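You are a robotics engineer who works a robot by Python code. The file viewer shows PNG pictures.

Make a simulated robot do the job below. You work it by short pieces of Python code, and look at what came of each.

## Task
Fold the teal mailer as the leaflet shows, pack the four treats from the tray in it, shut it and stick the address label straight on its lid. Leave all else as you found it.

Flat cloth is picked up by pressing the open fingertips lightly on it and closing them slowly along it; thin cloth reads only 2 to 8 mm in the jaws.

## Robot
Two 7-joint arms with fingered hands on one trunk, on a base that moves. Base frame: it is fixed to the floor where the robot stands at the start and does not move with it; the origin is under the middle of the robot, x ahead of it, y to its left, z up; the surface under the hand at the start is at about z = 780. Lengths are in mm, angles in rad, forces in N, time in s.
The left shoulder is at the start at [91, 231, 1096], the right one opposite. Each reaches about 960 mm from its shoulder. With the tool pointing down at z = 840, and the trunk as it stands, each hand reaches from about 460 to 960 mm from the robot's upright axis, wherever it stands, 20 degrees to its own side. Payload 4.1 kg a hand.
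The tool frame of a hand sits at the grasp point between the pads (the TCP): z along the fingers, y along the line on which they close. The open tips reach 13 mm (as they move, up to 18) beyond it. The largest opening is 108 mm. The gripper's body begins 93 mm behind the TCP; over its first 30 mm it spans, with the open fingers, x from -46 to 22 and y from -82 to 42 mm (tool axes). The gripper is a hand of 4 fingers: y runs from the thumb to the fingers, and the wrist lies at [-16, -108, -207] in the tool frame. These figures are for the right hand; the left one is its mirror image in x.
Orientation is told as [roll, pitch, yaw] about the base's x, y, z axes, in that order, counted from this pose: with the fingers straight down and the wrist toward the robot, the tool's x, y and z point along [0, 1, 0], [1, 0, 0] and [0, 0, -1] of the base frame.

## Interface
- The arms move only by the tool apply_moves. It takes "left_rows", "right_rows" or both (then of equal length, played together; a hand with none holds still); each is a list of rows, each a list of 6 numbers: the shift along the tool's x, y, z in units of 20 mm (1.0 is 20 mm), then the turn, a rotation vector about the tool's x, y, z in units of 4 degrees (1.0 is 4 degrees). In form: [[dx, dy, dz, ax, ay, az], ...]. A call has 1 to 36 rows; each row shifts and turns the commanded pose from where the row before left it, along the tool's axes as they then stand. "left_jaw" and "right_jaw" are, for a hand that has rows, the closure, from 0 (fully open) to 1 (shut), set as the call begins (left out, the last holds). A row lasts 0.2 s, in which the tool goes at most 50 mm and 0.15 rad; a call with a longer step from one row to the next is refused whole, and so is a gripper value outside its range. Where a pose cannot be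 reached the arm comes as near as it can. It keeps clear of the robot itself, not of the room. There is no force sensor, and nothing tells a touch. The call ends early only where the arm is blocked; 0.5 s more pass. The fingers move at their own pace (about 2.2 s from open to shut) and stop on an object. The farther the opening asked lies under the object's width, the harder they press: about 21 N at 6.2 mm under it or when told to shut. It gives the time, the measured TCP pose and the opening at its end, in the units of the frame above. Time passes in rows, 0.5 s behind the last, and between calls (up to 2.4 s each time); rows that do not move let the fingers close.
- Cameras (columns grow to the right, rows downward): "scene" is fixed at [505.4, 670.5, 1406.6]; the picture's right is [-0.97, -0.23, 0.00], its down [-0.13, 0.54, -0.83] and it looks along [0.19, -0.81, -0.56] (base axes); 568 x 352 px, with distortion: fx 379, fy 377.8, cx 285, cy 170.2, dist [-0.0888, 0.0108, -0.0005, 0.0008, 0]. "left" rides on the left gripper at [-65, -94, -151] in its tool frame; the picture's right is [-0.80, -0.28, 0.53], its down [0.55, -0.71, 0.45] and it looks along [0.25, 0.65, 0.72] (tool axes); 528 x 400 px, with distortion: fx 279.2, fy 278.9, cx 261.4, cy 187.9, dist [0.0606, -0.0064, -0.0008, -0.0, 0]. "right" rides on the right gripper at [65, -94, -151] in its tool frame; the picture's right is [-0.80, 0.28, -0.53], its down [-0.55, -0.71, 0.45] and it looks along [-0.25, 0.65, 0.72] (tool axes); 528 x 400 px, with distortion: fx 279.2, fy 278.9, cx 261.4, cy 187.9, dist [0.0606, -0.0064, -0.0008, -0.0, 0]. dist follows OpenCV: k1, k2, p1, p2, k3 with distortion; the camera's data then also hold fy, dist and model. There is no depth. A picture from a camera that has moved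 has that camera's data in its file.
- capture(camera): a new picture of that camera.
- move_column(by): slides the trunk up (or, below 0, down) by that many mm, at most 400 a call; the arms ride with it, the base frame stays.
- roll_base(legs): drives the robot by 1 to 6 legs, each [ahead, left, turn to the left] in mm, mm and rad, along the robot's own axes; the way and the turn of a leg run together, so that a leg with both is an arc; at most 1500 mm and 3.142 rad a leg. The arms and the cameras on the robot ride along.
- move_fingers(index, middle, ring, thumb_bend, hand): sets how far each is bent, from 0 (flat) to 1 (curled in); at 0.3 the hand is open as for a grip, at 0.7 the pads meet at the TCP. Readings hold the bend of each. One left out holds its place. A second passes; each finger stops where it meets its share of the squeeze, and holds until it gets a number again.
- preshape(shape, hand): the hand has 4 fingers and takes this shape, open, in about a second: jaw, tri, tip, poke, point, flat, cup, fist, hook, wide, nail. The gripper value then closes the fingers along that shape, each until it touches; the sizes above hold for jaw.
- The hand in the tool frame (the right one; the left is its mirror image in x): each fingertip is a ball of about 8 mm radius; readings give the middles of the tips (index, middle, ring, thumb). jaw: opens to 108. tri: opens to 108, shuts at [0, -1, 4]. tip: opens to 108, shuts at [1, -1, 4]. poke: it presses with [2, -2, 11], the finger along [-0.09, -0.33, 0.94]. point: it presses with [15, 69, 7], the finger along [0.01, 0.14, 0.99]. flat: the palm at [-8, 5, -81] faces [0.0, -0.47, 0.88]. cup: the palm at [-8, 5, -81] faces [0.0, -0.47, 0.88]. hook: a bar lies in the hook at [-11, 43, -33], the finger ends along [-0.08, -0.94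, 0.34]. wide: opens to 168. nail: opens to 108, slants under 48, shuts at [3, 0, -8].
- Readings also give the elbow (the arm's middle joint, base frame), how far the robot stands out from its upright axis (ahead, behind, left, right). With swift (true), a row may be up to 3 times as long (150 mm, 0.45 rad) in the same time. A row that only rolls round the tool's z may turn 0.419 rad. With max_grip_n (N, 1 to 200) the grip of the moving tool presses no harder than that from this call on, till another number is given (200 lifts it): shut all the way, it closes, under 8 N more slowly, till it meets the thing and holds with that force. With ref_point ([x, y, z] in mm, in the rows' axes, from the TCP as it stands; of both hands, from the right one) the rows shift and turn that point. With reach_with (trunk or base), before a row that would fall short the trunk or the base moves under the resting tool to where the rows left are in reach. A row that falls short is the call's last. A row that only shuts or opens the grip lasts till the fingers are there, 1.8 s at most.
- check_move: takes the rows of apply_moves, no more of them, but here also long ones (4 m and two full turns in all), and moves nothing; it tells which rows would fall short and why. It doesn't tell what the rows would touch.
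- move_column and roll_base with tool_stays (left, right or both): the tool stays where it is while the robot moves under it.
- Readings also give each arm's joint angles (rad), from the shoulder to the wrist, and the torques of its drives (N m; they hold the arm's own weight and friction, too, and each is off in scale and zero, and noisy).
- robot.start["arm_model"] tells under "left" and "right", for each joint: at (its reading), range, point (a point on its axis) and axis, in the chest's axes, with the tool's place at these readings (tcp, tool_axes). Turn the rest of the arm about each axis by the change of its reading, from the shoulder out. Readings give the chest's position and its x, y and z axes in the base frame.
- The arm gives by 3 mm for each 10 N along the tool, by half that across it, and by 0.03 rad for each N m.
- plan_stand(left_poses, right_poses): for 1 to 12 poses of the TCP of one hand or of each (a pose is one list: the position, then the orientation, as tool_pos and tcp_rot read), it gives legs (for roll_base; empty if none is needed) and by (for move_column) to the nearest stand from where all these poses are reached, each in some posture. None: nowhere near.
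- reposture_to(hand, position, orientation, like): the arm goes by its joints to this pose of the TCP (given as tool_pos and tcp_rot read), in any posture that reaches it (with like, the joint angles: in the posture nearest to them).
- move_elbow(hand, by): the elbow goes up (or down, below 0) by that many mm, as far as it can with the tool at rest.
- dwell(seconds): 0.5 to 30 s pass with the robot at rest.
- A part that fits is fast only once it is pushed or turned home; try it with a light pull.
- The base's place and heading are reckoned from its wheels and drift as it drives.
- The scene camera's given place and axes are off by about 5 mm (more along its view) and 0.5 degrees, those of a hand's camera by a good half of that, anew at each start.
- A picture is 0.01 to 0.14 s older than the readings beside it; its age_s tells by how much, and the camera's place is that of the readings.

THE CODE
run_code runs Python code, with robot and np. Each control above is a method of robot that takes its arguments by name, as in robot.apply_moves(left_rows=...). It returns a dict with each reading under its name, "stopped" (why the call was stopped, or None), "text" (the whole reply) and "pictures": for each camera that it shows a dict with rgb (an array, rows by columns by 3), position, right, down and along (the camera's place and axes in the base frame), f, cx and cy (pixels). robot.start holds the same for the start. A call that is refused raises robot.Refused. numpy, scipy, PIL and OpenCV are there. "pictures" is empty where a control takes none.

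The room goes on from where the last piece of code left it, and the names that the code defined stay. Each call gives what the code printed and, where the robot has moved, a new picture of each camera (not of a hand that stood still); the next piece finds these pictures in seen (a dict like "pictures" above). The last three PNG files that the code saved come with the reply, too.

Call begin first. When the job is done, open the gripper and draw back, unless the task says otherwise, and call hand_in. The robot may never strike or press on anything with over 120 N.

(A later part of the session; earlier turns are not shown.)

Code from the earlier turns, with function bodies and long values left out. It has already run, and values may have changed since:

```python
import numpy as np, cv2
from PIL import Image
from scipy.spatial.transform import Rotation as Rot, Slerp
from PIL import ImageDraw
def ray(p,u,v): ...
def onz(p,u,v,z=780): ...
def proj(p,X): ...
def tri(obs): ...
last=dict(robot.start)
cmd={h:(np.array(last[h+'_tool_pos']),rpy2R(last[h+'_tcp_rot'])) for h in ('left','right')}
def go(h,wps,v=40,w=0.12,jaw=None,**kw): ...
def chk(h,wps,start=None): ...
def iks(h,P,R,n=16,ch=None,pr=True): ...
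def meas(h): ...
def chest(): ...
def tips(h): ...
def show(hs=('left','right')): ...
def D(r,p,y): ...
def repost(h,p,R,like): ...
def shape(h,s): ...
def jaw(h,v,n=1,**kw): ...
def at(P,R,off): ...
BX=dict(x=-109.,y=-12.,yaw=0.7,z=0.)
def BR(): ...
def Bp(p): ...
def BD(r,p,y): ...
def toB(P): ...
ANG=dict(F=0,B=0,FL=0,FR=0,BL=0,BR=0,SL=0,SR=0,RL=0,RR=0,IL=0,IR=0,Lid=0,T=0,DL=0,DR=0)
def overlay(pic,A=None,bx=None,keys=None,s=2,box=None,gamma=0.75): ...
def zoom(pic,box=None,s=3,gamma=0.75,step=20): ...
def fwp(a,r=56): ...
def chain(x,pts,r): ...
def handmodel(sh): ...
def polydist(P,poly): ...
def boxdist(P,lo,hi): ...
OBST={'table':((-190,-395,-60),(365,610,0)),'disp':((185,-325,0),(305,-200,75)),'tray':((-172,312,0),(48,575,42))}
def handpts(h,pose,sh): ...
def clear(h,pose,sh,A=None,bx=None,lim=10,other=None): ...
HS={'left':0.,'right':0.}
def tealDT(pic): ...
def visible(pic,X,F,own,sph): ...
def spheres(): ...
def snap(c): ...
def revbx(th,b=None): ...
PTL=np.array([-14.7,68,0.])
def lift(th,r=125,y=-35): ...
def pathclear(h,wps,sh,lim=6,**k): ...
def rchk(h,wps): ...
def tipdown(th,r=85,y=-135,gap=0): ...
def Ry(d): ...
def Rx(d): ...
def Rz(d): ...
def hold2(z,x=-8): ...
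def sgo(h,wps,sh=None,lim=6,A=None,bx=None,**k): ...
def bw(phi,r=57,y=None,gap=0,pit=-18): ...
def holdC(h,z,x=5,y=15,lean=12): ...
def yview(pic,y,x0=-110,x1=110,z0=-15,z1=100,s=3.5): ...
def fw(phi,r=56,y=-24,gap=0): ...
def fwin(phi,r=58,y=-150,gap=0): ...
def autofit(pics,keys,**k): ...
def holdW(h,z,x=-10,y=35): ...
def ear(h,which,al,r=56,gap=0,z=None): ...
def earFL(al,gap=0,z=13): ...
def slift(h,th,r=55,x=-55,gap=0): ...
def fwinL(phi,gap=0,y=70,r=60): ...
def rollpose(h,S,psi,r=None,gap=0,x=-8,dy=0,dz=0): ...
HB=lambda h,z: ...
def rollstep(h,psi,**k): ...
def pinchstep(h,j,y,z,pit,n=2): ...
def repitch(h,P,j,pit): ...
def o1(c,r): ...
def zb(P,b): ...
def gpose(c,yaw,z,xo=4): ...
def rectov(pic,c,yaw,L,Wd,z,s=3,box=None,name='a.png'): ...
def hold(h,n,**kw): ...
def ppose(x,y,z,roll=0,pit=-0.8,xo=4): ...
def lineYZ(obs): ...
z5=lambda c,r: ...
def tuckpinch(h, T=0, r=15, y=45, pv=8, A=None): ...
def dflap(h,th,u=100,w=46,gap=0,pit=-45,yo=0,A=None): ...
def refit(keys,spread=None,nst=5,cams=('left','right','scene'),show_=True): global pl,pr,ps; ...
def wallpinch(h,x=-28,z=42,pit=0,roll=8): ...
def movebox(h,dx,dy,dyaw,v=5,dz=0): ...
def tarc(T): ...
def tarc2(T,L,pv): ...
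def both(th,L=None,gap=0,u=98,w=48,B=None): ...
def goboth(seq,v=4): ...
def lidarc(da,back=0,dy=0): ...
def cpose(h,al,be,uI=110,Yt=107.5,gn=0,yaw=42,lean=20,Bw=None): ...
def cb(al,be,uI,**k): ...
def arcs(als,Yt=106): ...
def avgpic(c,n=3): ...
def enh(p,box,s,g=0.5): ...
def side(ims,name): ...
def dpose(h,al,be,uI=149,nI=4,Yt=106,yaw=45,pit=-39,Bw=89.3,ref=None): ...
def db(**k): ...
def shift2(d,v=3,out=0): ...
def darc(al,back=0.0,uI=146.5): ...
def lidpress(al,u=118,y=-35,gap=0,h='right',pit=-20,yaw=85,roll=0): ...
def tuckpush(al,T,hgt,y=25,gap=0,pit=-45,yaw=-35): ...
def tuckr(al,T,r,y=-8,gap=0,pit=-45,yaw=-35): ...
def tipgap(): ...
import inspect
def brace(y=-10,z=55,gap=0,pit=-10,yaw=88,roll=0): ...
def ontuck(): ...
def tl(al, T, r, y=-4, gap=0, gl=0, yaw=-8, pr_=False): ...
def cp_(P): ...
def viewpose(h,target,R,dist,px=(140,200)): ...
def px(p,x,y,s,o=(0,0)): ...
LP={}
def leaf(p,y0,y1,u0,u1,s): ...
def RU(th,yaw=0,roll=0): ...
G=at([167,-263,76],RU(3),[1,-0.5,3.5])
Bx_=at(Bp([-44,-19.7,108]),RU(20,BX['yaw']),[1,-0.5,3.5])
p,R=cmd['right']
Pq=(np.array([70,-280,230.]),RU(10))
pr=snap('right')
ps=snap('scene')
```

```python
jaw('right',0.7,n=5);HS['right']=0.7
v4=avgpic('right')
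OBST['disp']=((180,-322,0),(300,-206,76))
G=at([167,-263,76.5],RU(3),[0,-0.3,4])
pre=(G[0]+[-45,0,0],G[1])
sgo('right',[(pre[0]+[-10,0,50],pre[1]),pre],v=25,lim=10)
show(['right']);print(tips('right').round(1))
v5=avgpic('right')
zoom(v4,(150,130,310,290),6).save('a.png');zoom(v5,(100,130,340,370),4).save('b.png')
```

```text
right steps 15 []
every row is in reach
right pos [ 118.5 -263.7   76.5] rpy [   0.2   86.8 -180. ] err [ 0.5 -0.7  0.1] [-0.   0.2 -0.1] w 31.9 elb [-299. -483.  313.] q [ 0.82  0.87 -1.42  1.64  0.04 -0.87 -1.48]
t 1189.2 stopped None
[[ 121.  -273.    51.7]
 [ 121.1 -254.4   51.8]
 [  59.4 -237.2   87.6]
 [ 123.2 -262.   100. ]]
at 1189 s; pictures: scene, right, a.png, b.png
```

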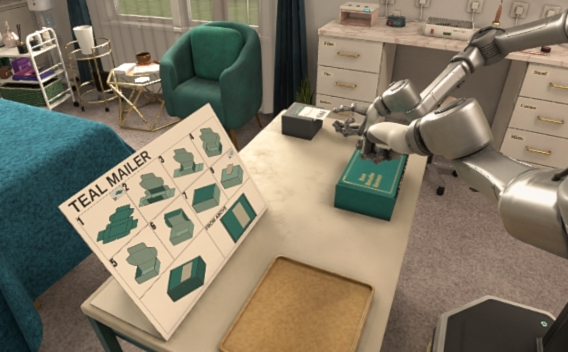

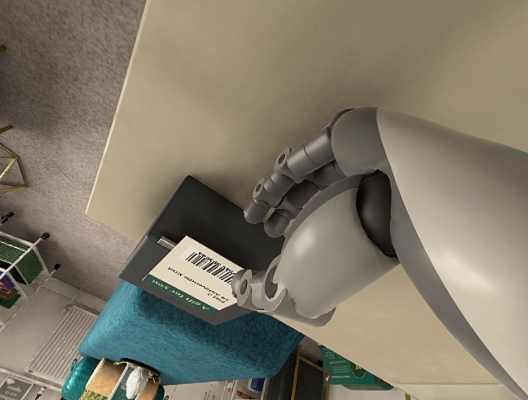

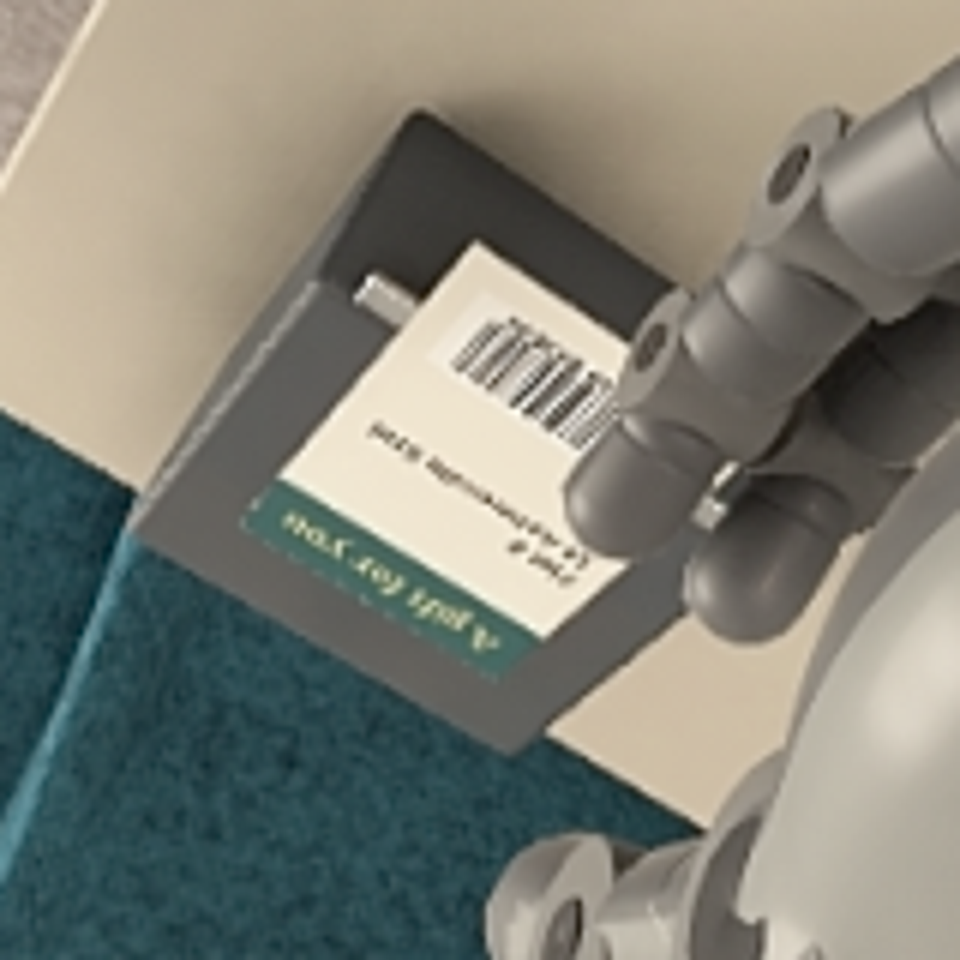

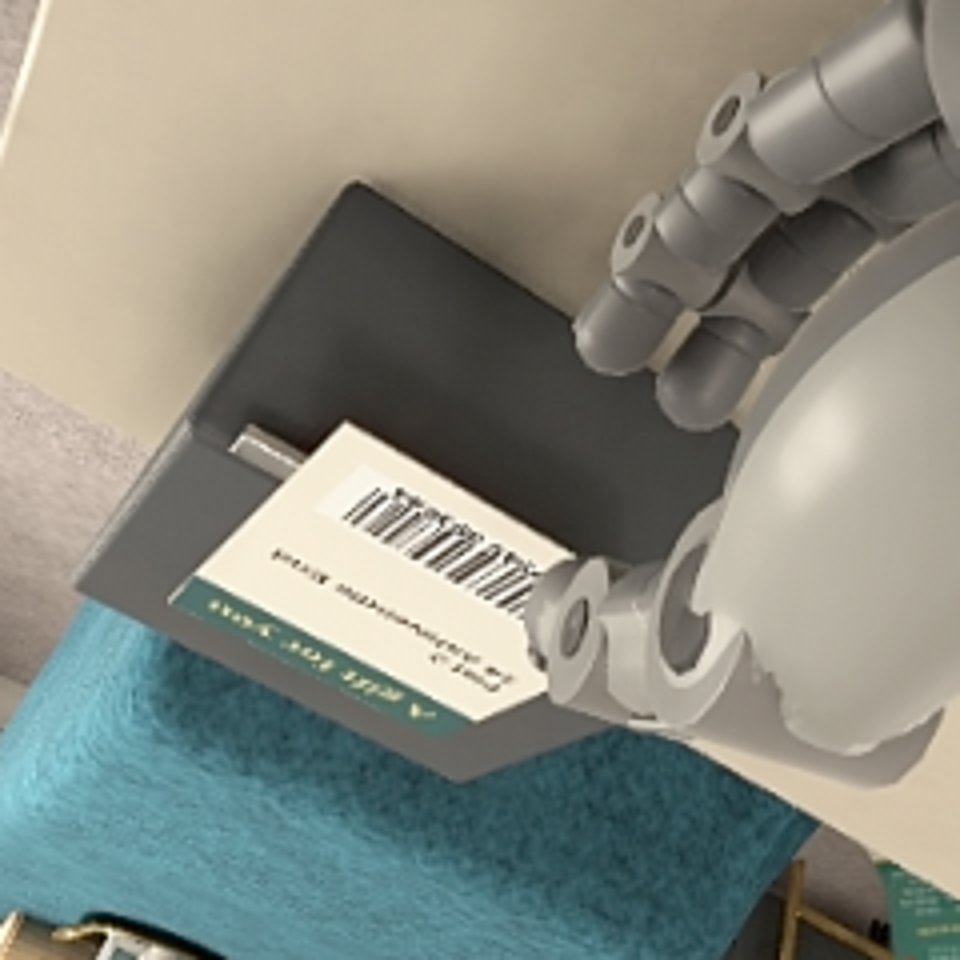

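```python
o2={'NR':[(476,240),(346,420)],'HR':[(277,476),(192,573)],'HL':[(544,640),(476,723)],'FR':[(241,521),(168,602)],'FL':[(499,681),(441,738)],'barR':[(371,273),(245,428)]}
for k,o in o2.items():
    X,e=tri([px(v4,*o[0],6,(150,130)),px(v5,*o[1],4,(100,130))]);print(k,X.round(1),e,'prev',LP[k].round(1),'on76',onz(*px(v5,*o[1],4,(100,130)),z=76).round(1))
```

```text
NR [ 153.9 -303.    76.4] [0.6, 0.6] prev [ 154.8 -302.    76.2] on76 [ 154.6 -303.5   76. ]
HR [ 246.4 -303.7   77.2] [0.6, 0.6] prev [ 245.5 -301.3   77.2] on76 [ 249.5 -304.1   76. ]
HL [ 246.7 -226.2   77.5] [0.4, 0.4] prev [ 243.7 -225.    77.8] on76 [ 251.1 -225.    76. ]
FR [ 265.5 -303.5   78.5] [0.4, 0.4] prev [ 268.3 -301.3   78.8] on76 [ 273.  -303.3   76. ]
FL [ 270.5 -225.2   76.3] [0.2, 0.2] prev [ 267.  -224.9   76.8] on76 [ 271.4 -225.1   76. ]
barR [ 179.1 -315.4   74.2] [0.5, 0.5] prev [ 179.6 -314.6   74.3] on76 [ 175.4 -316.1   76. ]
at 1189 s; pictures: none, as the robot has not moved
```

```python
p,R=cmd['right'];go('right',[(p+[45,-0.5,0.3],R)],v=8)
print(tips('right').round(1))
pa=snap('right')
hold('right',8,right_jaw=1.0,max_grip_n=5)
print(last['right_grip_width'],last['right_fingertips'],tips('right').round(1))
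pr=avgpic('right');pl=snap('left')
side([zoom(pa,(120,150,320,350),4),zoom(pr,(120,150,320,350),4)],'a.png');zoom(pl,(280,0,440,120),6).save('b.png')
```

```text
[[ 166.7 -271.5   51.3]
 [ 166.7 -252.9   51.4]
 [ 105.1 -235.8   87.3]
 [ 168.9 -260.5   99.6]]
0.1 [[10.2, 3.7, 4.7], [-9.5, 6.2, 3.5], [-26.6, -5.9, -68.5], [1.3, -8.9, 3.0]] [[ 168.2 -272.4   72.2]
 [ 167.  -252.7   69.8]
 [  95.8 -235.4   86. ]
 [ 167.3 -263.5   84.9]]
at 1194 s; pictures: scene, right, a.png, b.png
```

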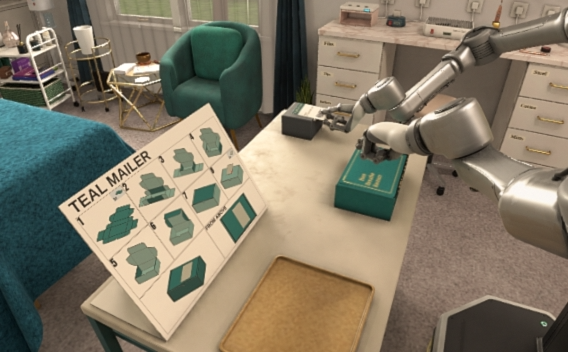

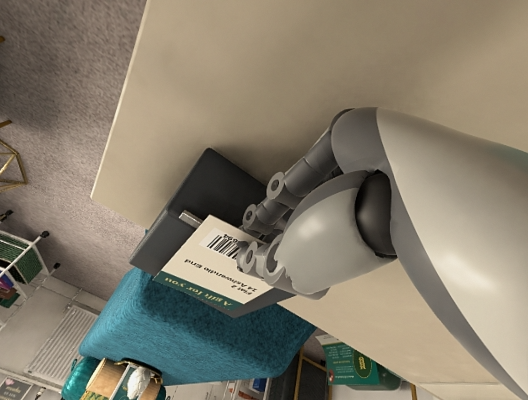

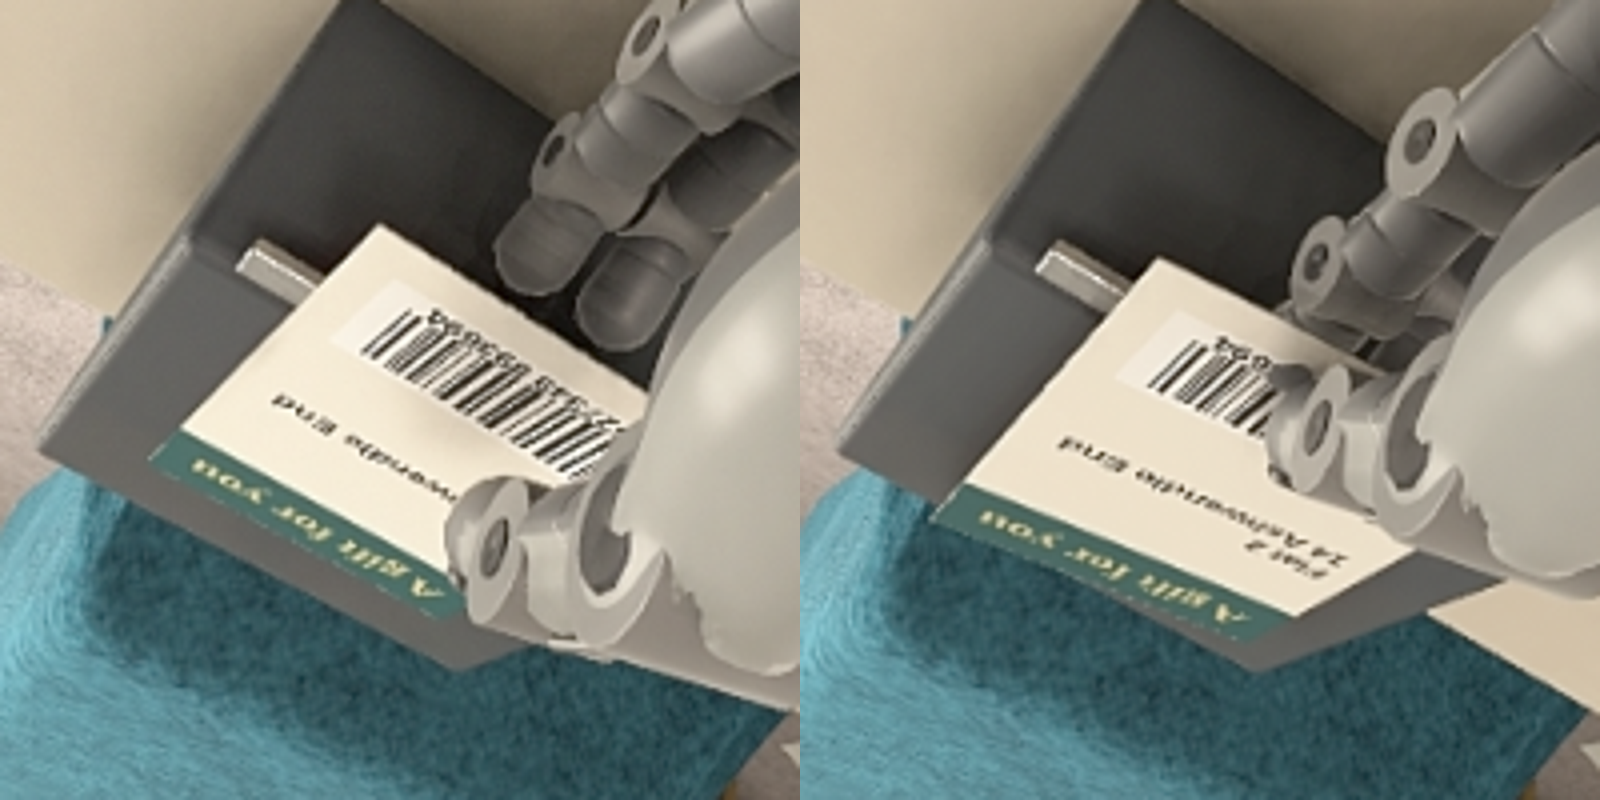

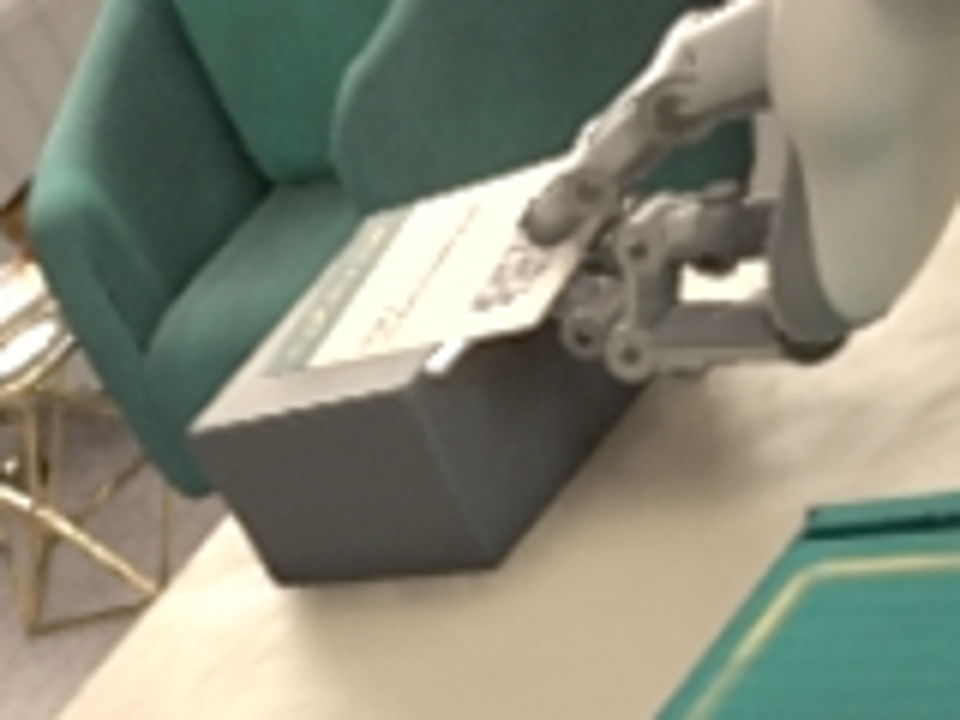

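```python
p,R=cmd['right'];go('right',[(p+[-3,0,10],R)],v=2.5);go('right',[(p+[-30,0,60],R)],v=8)
print(last['right_grip_width'],last['right_fingertips'])
pr=avgpic('right');pl=snap('left')
zoom(pr,(120,170,320,350),6).save('a.png');zoom(pl,(280,0,440,120),6).save('b.png')
```

```text
0.1 [[10.2, 3.7, 4.7], [-9.5, 6.2, 3.5], [-26.6, -5.9, -68.5], [1.3, -8.9, 3.0]]
at 1198 s; pictures: scene, right, a.png, b.png
```

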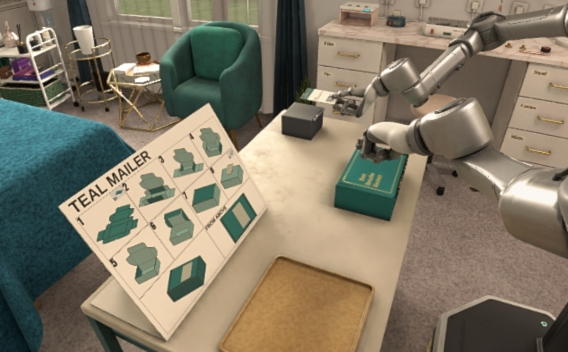

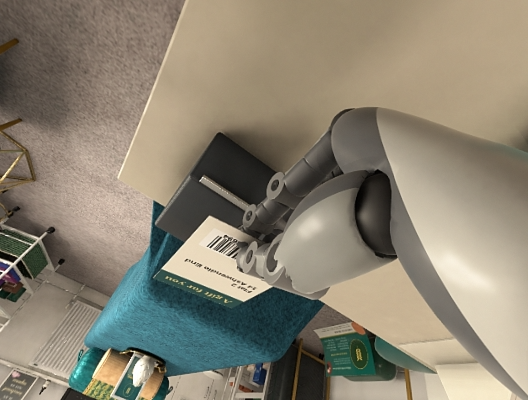

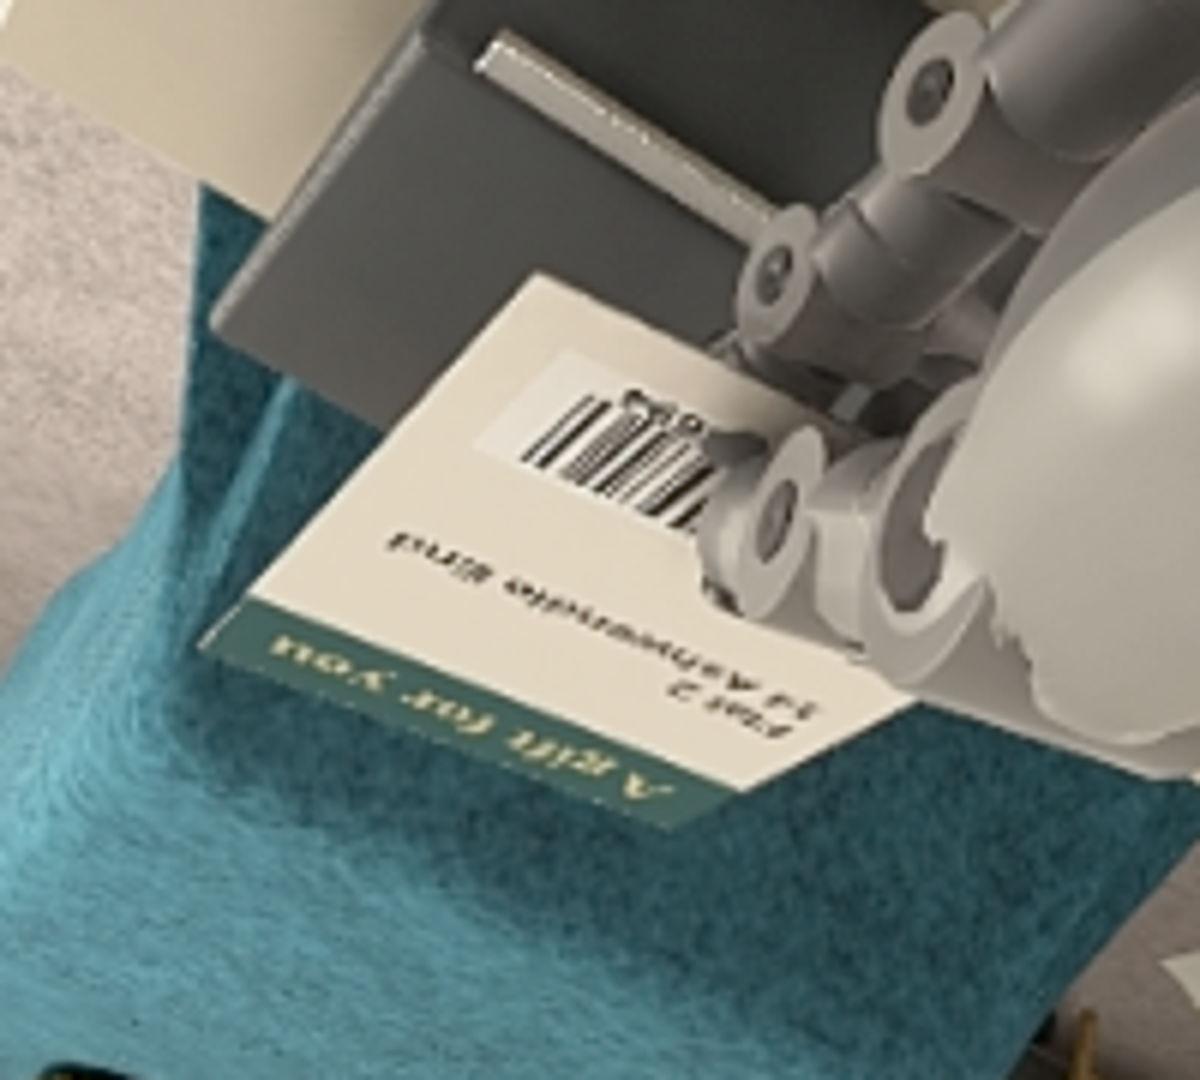

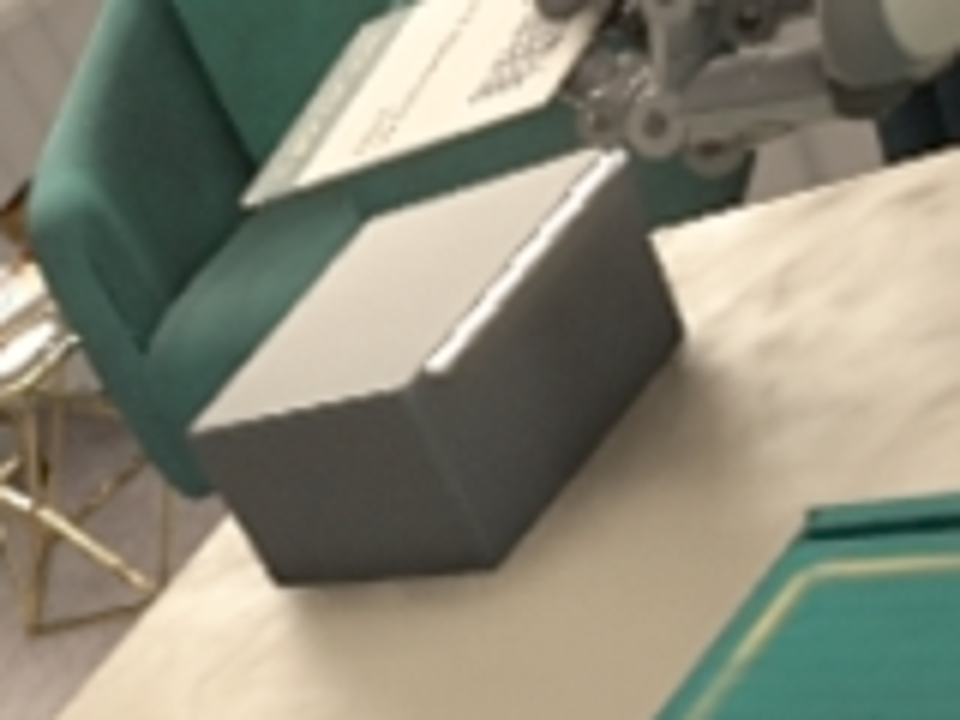

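```python
from scipy.optimize import least_squares
LW,LL,LH=76.5,113.5,90.7   # width, length, header line from near edge
LPTS={'NL':(0,LW/2),'NR':(0,-LW/2),'FL':(LL,LW/2),'FR':(LL,-LW/2),'HL':(LH,LW/2),'HR':(LH,-LW/2)}
def labpts(LT,pose=None):
    p,R=pose or meas('right');return {k:p+R@(LT[0]+LT[1]@np.array([*v,0.])) for k,v in LPTS.items()}
LT0=(np.array([0,-1.5,-9.]),np.array([[0,0,1],[-1,0,0],[0,-1,0.]]).T)  # label x along tool z, label y = -tool x, label z = -tool y
def fitlab(obs,LTi,lines=(),prior=0.0):
    pose=meas('right')
    def mk(x): return (LTi[0]+x[:3],LTi[1]@Rot.from_rotvec(x[3:]).as_matrix())
    def f(x):
        P=labpts(mk(x),pose);r=[]
        for k,(pic,u,v) in obs: r+=list(proj(pic,P[k][None])[0]-[u,v])
        for (a,b),(pic,u,v) in lines:
            o,d=ray(pic,u,v);n=np.cross(P[a]-o,P[b]-o);n/=np.linalg.norm(n);r.append(279*(n@d)/np.linalg.norm(d))
        r+=list(prior*x[:3])
        return np.array(r)
    s=least_squares(f,np.zeros(6));LT=mk(s.x)
    print('res',s.fun.round(1));print('origin tool',LT[0].round(1),'rel euler(roll,pitch,yaw)',Rot.from_matrix(LT0[1].T@LT[1]).as_euler('xyz',degrees=True).round(1))
    return LT
o=(120,170)
obs=[('NR',px(pr,536,272,6,o)),('FR',px(pr,198,648,6,o)),('FL',px(pr,672,830,6,o)),('HR',px(pr,246,595,6,o)),('HL',px(pr,742,793,6,o))]
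lines=[(('NL','FL'),px(pr,918,702,6,o)),(('NL','NR'),px(pr,820,410,6,o))]
LT=fitlab(obs,LT0,lines)
print({k:v.round(1) for k,v in labpts(LT).items()})
def labpose(LT,nearB,tilt,dyaw=0,roll=0):
    # pose of tool so that the label's near-edge middle is at nearB (box frame), far end tilted down by tilt
    RL=BR()@Rz(dyaw)@Ry(tilt)@Rx(roll);R=RL@LT[1].T
    return Bp(nearB)-R@LT[0],R
H1=labpose(LT,[-56,-19.7,150],10)
print(H1[0],chk('right',[(cmd['right'][0]+[-20,0,20],None),H1]))
print(clear('right',H1,1.0,lim=40,other=(cmd['left'],'point')))
```

```text
res [ 0.   0.  -0.3  0.2 -0.2  0.3  0.2 -0.3  0.4 -0.1 -0.2  0.2  0.  -0.
 -0. ]
origin tool [ 0.7 -1.9 -9.1] rel euler(roll,pitch,yaw) [-5.7 -5.5  1.5]
{'NL': array([ 122.5, -226.7,  136.9]), 'NR': array([ 123.9, -302.8,  144.4]), 'FL': array([ 235.8, -224.1,  141.3]), 'FR': array([ 237.3, -300.2,  148.8]), 'HL': array([ 213.1, -224.6,  140.4]), 'HR': array([ 214.5, -300.7,  147.9])}
[-110.63821709  -35.59321955  145.78391432] every row is in reach
right fingertips at the last pose, as now bent (base frame): [[417.0, -223.0, 921.0], [419.0, -203.0, 920.0], [356.0, -176.0, 953.0], [420.0, -216.0, 934.0]]
middle/F:32 ring/F:35 middle/Lid:36 middle/T:36 ring/Lid:39 ring/T:39
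at 1198 s; pictures: scene
```

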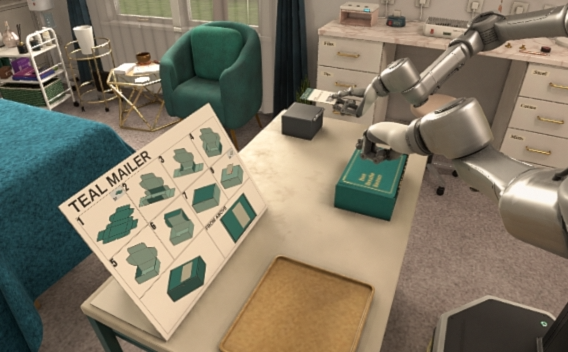

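```python
go('right',[(cmd['right'][0]+[-20,0,20],None),H1],v=15,w=0.05)
show()
pr=avgpic('right');pl=avgpic('left')
zoom(pr,(60,100,360,380),4).save('a.png');zoom(pl,(280,40,528,330),4).save('b.png')
```

```text
left pos [-89.6 171.5 189.7] rpy [  0.1 -15.3 -30. ] err [ 0.4  1.5 -0.3] [-0.1 -0.3  0.1] w 0.0 elb [-352.  565.  448.] q [ 0.95  1.31 -1.49  2.37  0.08 -0.77  1.43]
right pos [-110.8  -35.2  145.8] rpy [-18.4  73.6 161.5] err [-0.1  0.4  0. ] [-0.1 -0.1  0.1] w 0.1 elb [-251. -368.  272.] q [ 0.9   0.54 -1.51  2.29  0.23 -1.75 -1.27]
t 1203.1 stopped None
at 1203 s; pictures: scene, right, a.png, b.png
```

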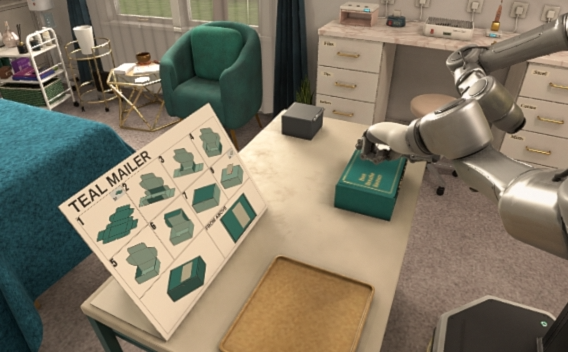

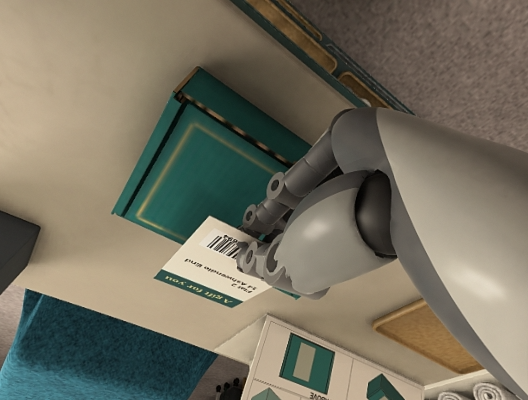

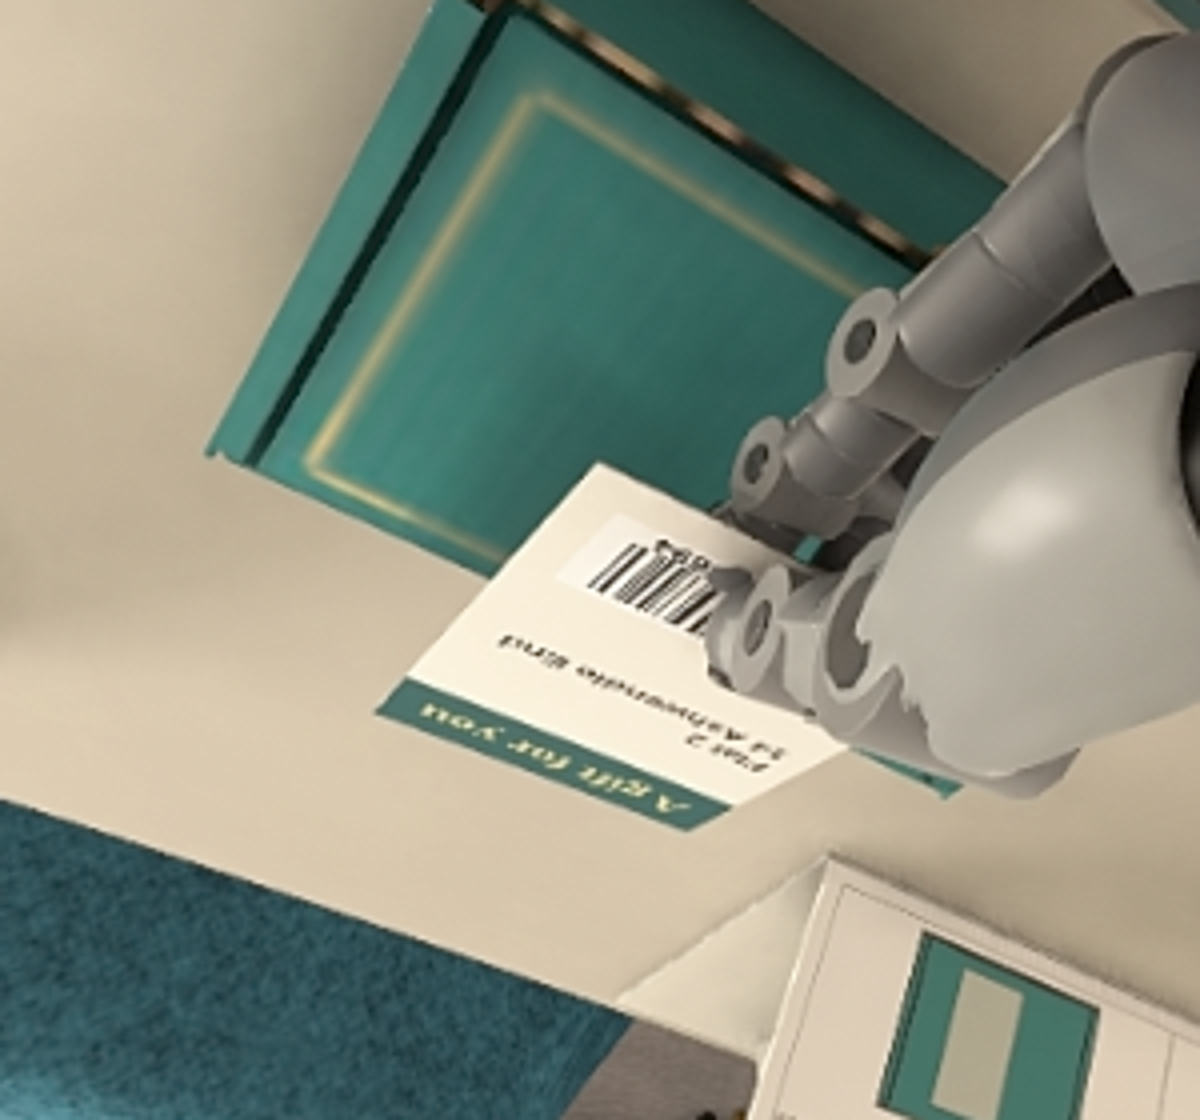

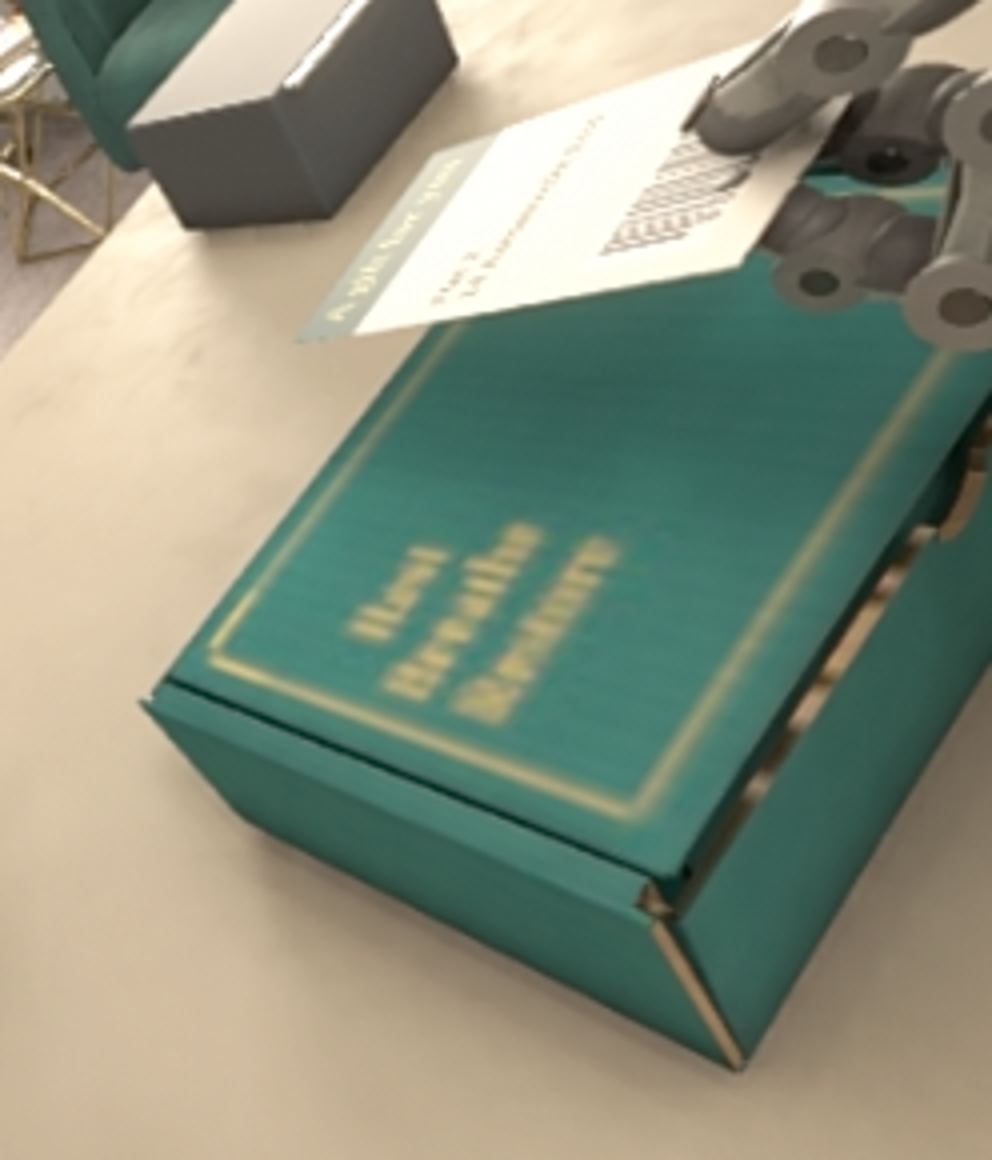

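```python
ANG.update(Lid=88.8)
overlay(pl,keys=['Lid','F','SL','RL','SR'],s=5,box=(300,100,528,320)).save('a.png')
overlay(pr,keys=['Lid','F','SR','RR'],s=5,box=(100,55,320,310)).save('b.png')
zoom(pl,(410,200,500,290),10).save('c.png')
print({k:toB(v).round(1) for k,v in labpts(LT).items()})
o=(280,40)
for k,uv in {'FL':(298,342),'FR':(428,155),'NL':(739,266),'HL':(356,334)}.items(): print(k,(proj(pl,labpts(LT)[k][None])[0]-px(pl,*uv,4,o)[1:]).round(1))
```

```text
{'NL': array([-56.2,  18.9, 149.9]), 'NR': array([-56.1, -57.6, 150.1]), 'FL': array([ 55.6,  19.1, 130.3]), 'FR': array([ 55.7, -57.4, 130.5]), 'HL': array([ 33.1,  19. , 134.3]), 'HR': array([ 33.3, -57.5, 134.4])}
FL [-4.9  1.6]
FR [-0.7  0.5]
NL [-5.   1.4]
HL [-3.8  0.9]
at 1203 s; pictures: a.png, b.png, c.png
```

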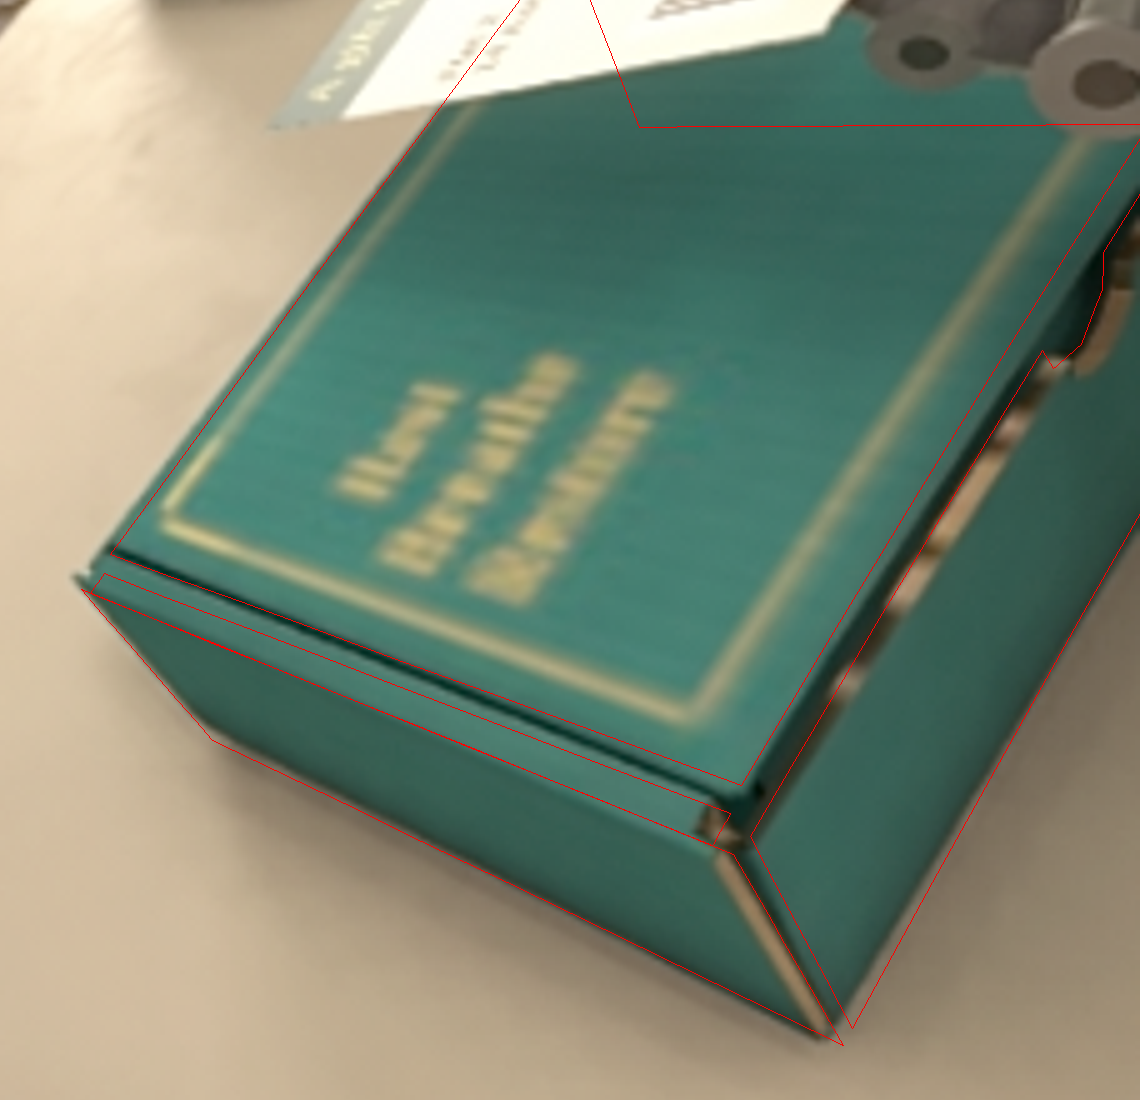

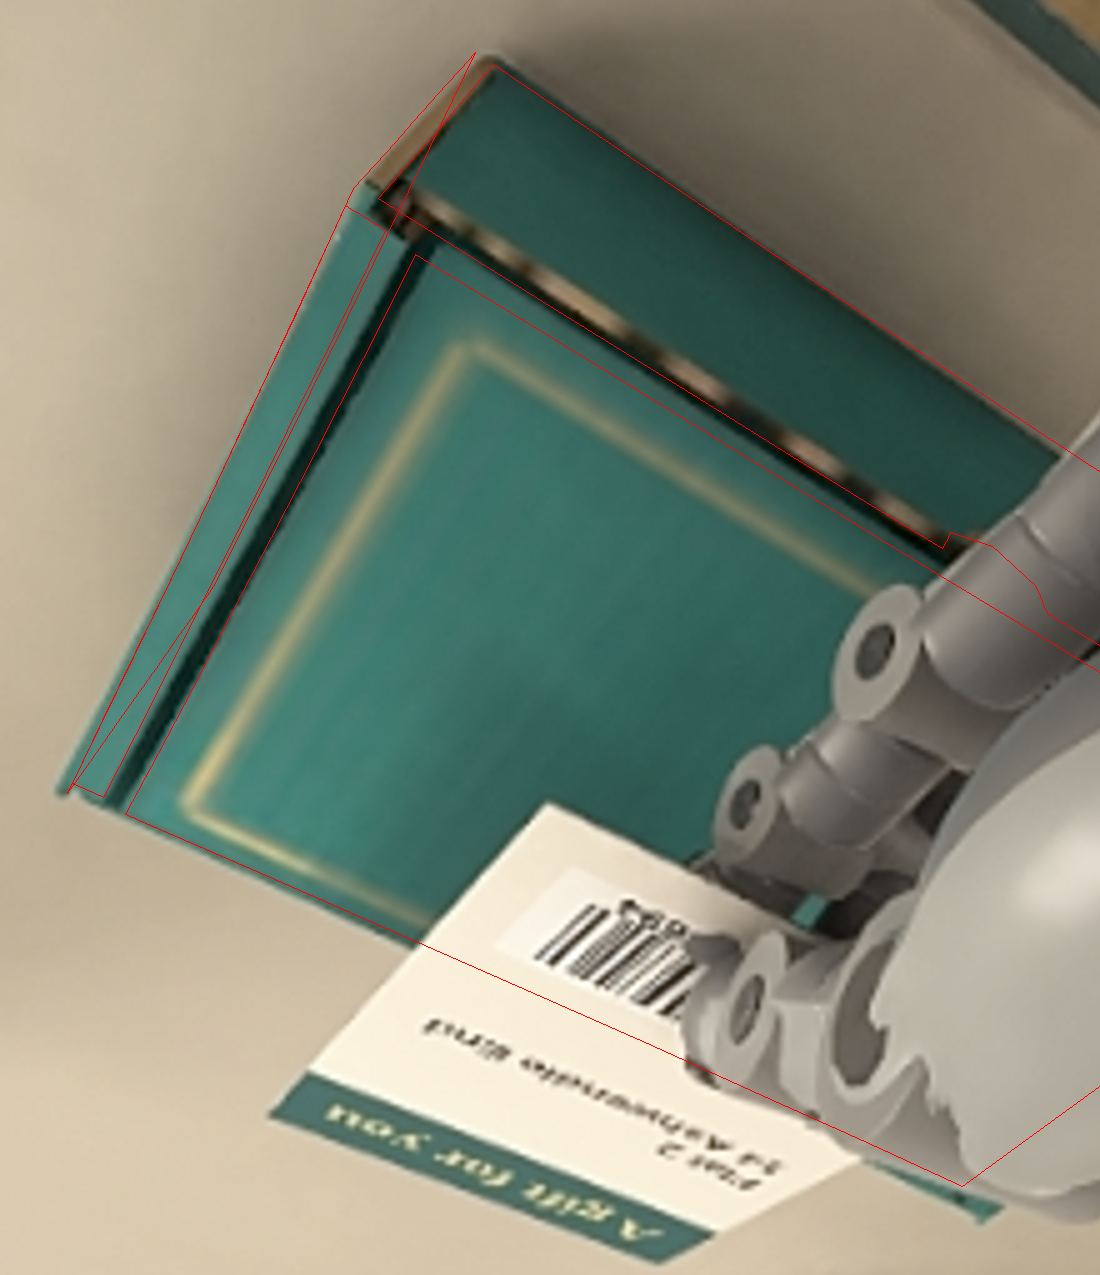

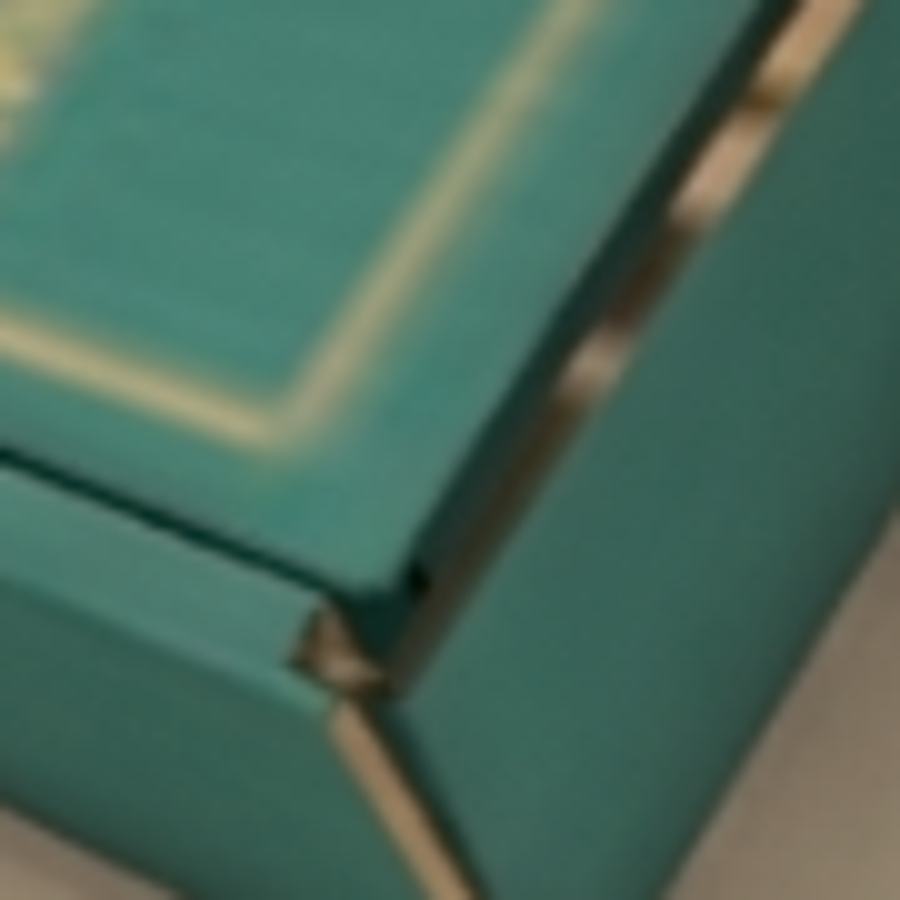

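```python
def orthoB(p,z=74,s=4,x0=-85,x1=85,y0=-125,y1=125,marks=True):
    xs=np.arange(x1,x0,-1/s);ys=np.arange(y1,y0,-1/s);Y,X=np.meshgrid(ys,xs)
    Pw=np.stack([X.ravel(),Y.ravel(),np.full(X.size,z)],1)@BR().T+[BX['x'],BX['y'],0]
    uv=proj(p,Pw).astype(np.float32)
    a=cv2.remap(p['rgb'],uv[:,0].reshape(X.shape),uv[:,1].reshape(X.shape),cv2.INTER_CUBIC)
    im=Image.fromarray((255*(a/255.)**0.75).astype(np.uint8))
    if marks:
        d=ImageDraw.Draw(im);f=lambda x,y:((y1-y)*s,(x1-x)*s)
        for (xa,xb,ya,yb),c in (((-73,73,-115,115),(255,0,0)),((-66,73,-102.5,102.5),(255,0,255)),((-56,57.5,-58,18.5),(255,255,255))):
            d.line([f(xa,ya),f(xa,yb),f(xb,yb),f(xb,ya),f(xa,ya)],fill=c)
    return im
orthoB(pl).save('a.png');orthoB(pr).save('b.png')
```

```text
at 1203 s; pictures: a.png, b.png
```

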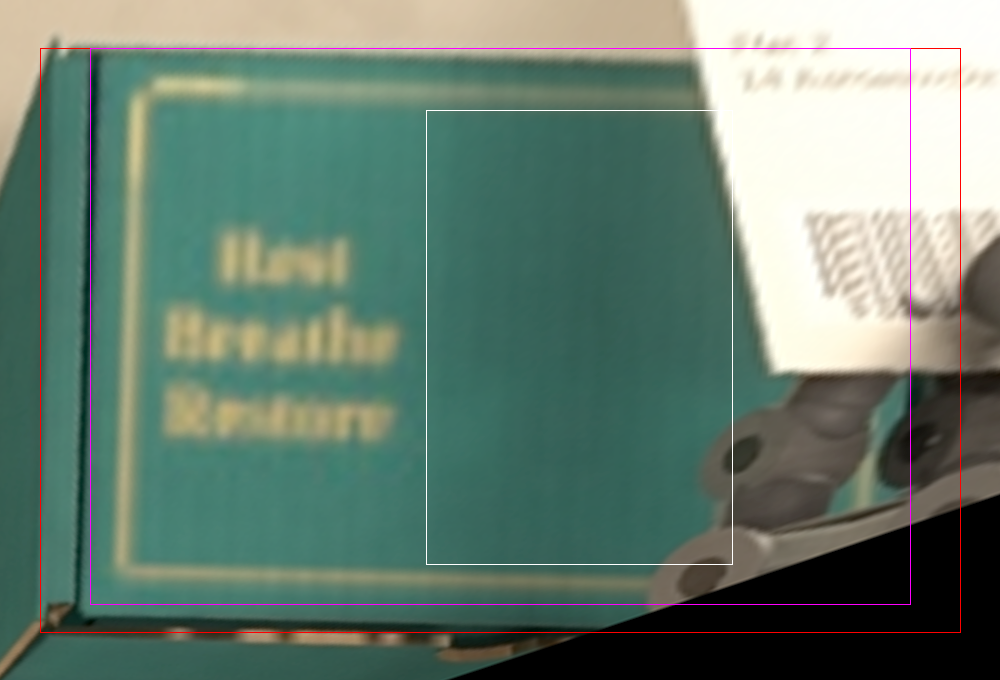

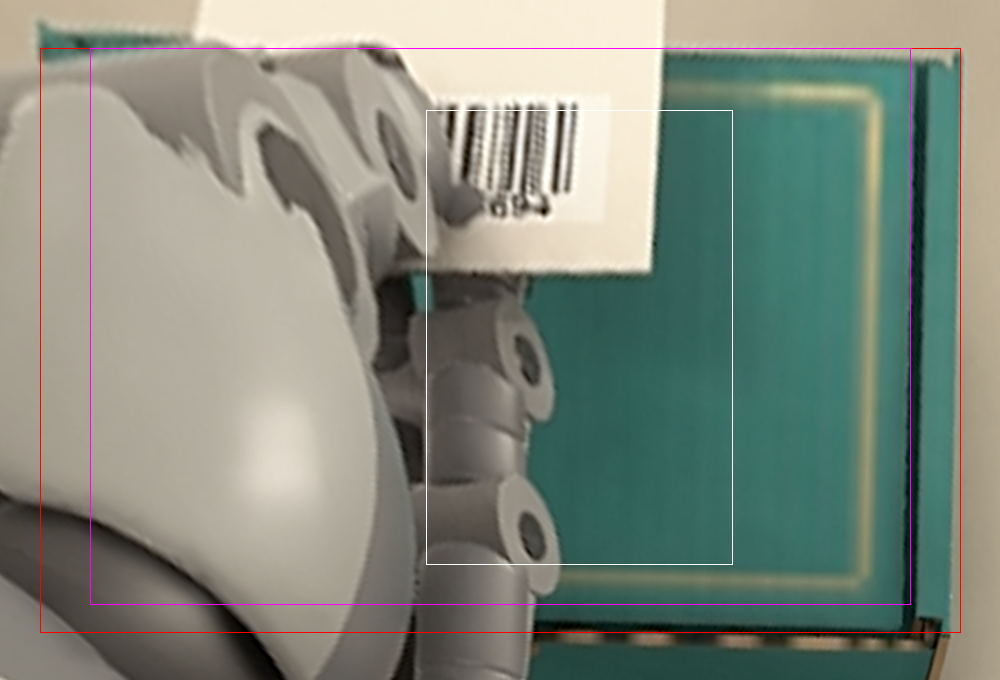

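```python
c=Bp([-1.3,0.5,0]);BX.update(x=c[0],y=c[1],yaw=0.2)
FARX,LY,LZ=57.2,-19.7,75.0
def labfar(tilt,dz=0,dx=0,dy=0,dyaw=0,roll=0):
    t=np.radians(tilt)
    RL=BR()@Rz(dyaw)@Ry(tilt)@Rx(roll);R=RL@LT[1].T
    far=Bp([FARX+dx,LY+dy,LZ+dz]);near=far-RL@[LL,0,0]
    return near-R@LT[0],R
for t in (12,14,16,18,20):
    P=labfar(t);print(t,clear('right',P,1.0,lim=8))
def pin(x=50,y=LY,z=85,pit=-5,yaw=-70,roll=0): return at(Bp([x,y,z]),BD(roll,pit,yaw),PTL)
for yaw in (-50,-70,-85):
    Q=pin(yaw=yaw);print(yaw,clear('left',Q,'point',lim=25,other=(labfar(16),1.0)),chk('left',[(Q[0]+[0,0,70],Q[1]),Q]).split('\n')[0])
    th=Q[0]+Q[1]@[-11,35,-29];print(' thumb B',toB(th).round())
```

```text
12 middle/Lid:-10 middle/T:-10 ring/F:-8 ring/Lid:-8 ring/T:-8 middle/F:-7 index/F:-5 index/Lid:-5 index/T:-5
14 middle/Lid:-7 middle/T:-7 ring/F:-6 middle/F:-5 ring/Lid:-4 ring/T:-4 index/Lid:-1 index/F:0 index/T:0
16 middle/Lid:-4 middle/T:-4 middle/F:-3 ring/F:-2 ring/Lid:0 ring/T:0 index/Lid:3 index/F:4 index/T:4
18 middle/Lid:0 middle/T:0 middle/F:1 ring/F:3 ring/Lid:4 ring/T:4 index/Lid:8
20 middle/F:4 middle/Lid:4 middle/T:4 ring/F:7
-50 index/Lid:2 index/B:14 every row is in reach
 thumb B [ 30.  10. 111.]
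-70 index/Lid:2 index/B:14 every row is in reach
 thumb B [ 41.  15. 111.]
-85 index/Lid:2 index/B:14 every row is in reach
 thumb B [ 51.  16. 111.]
at 1203 s; pictures: scene
```

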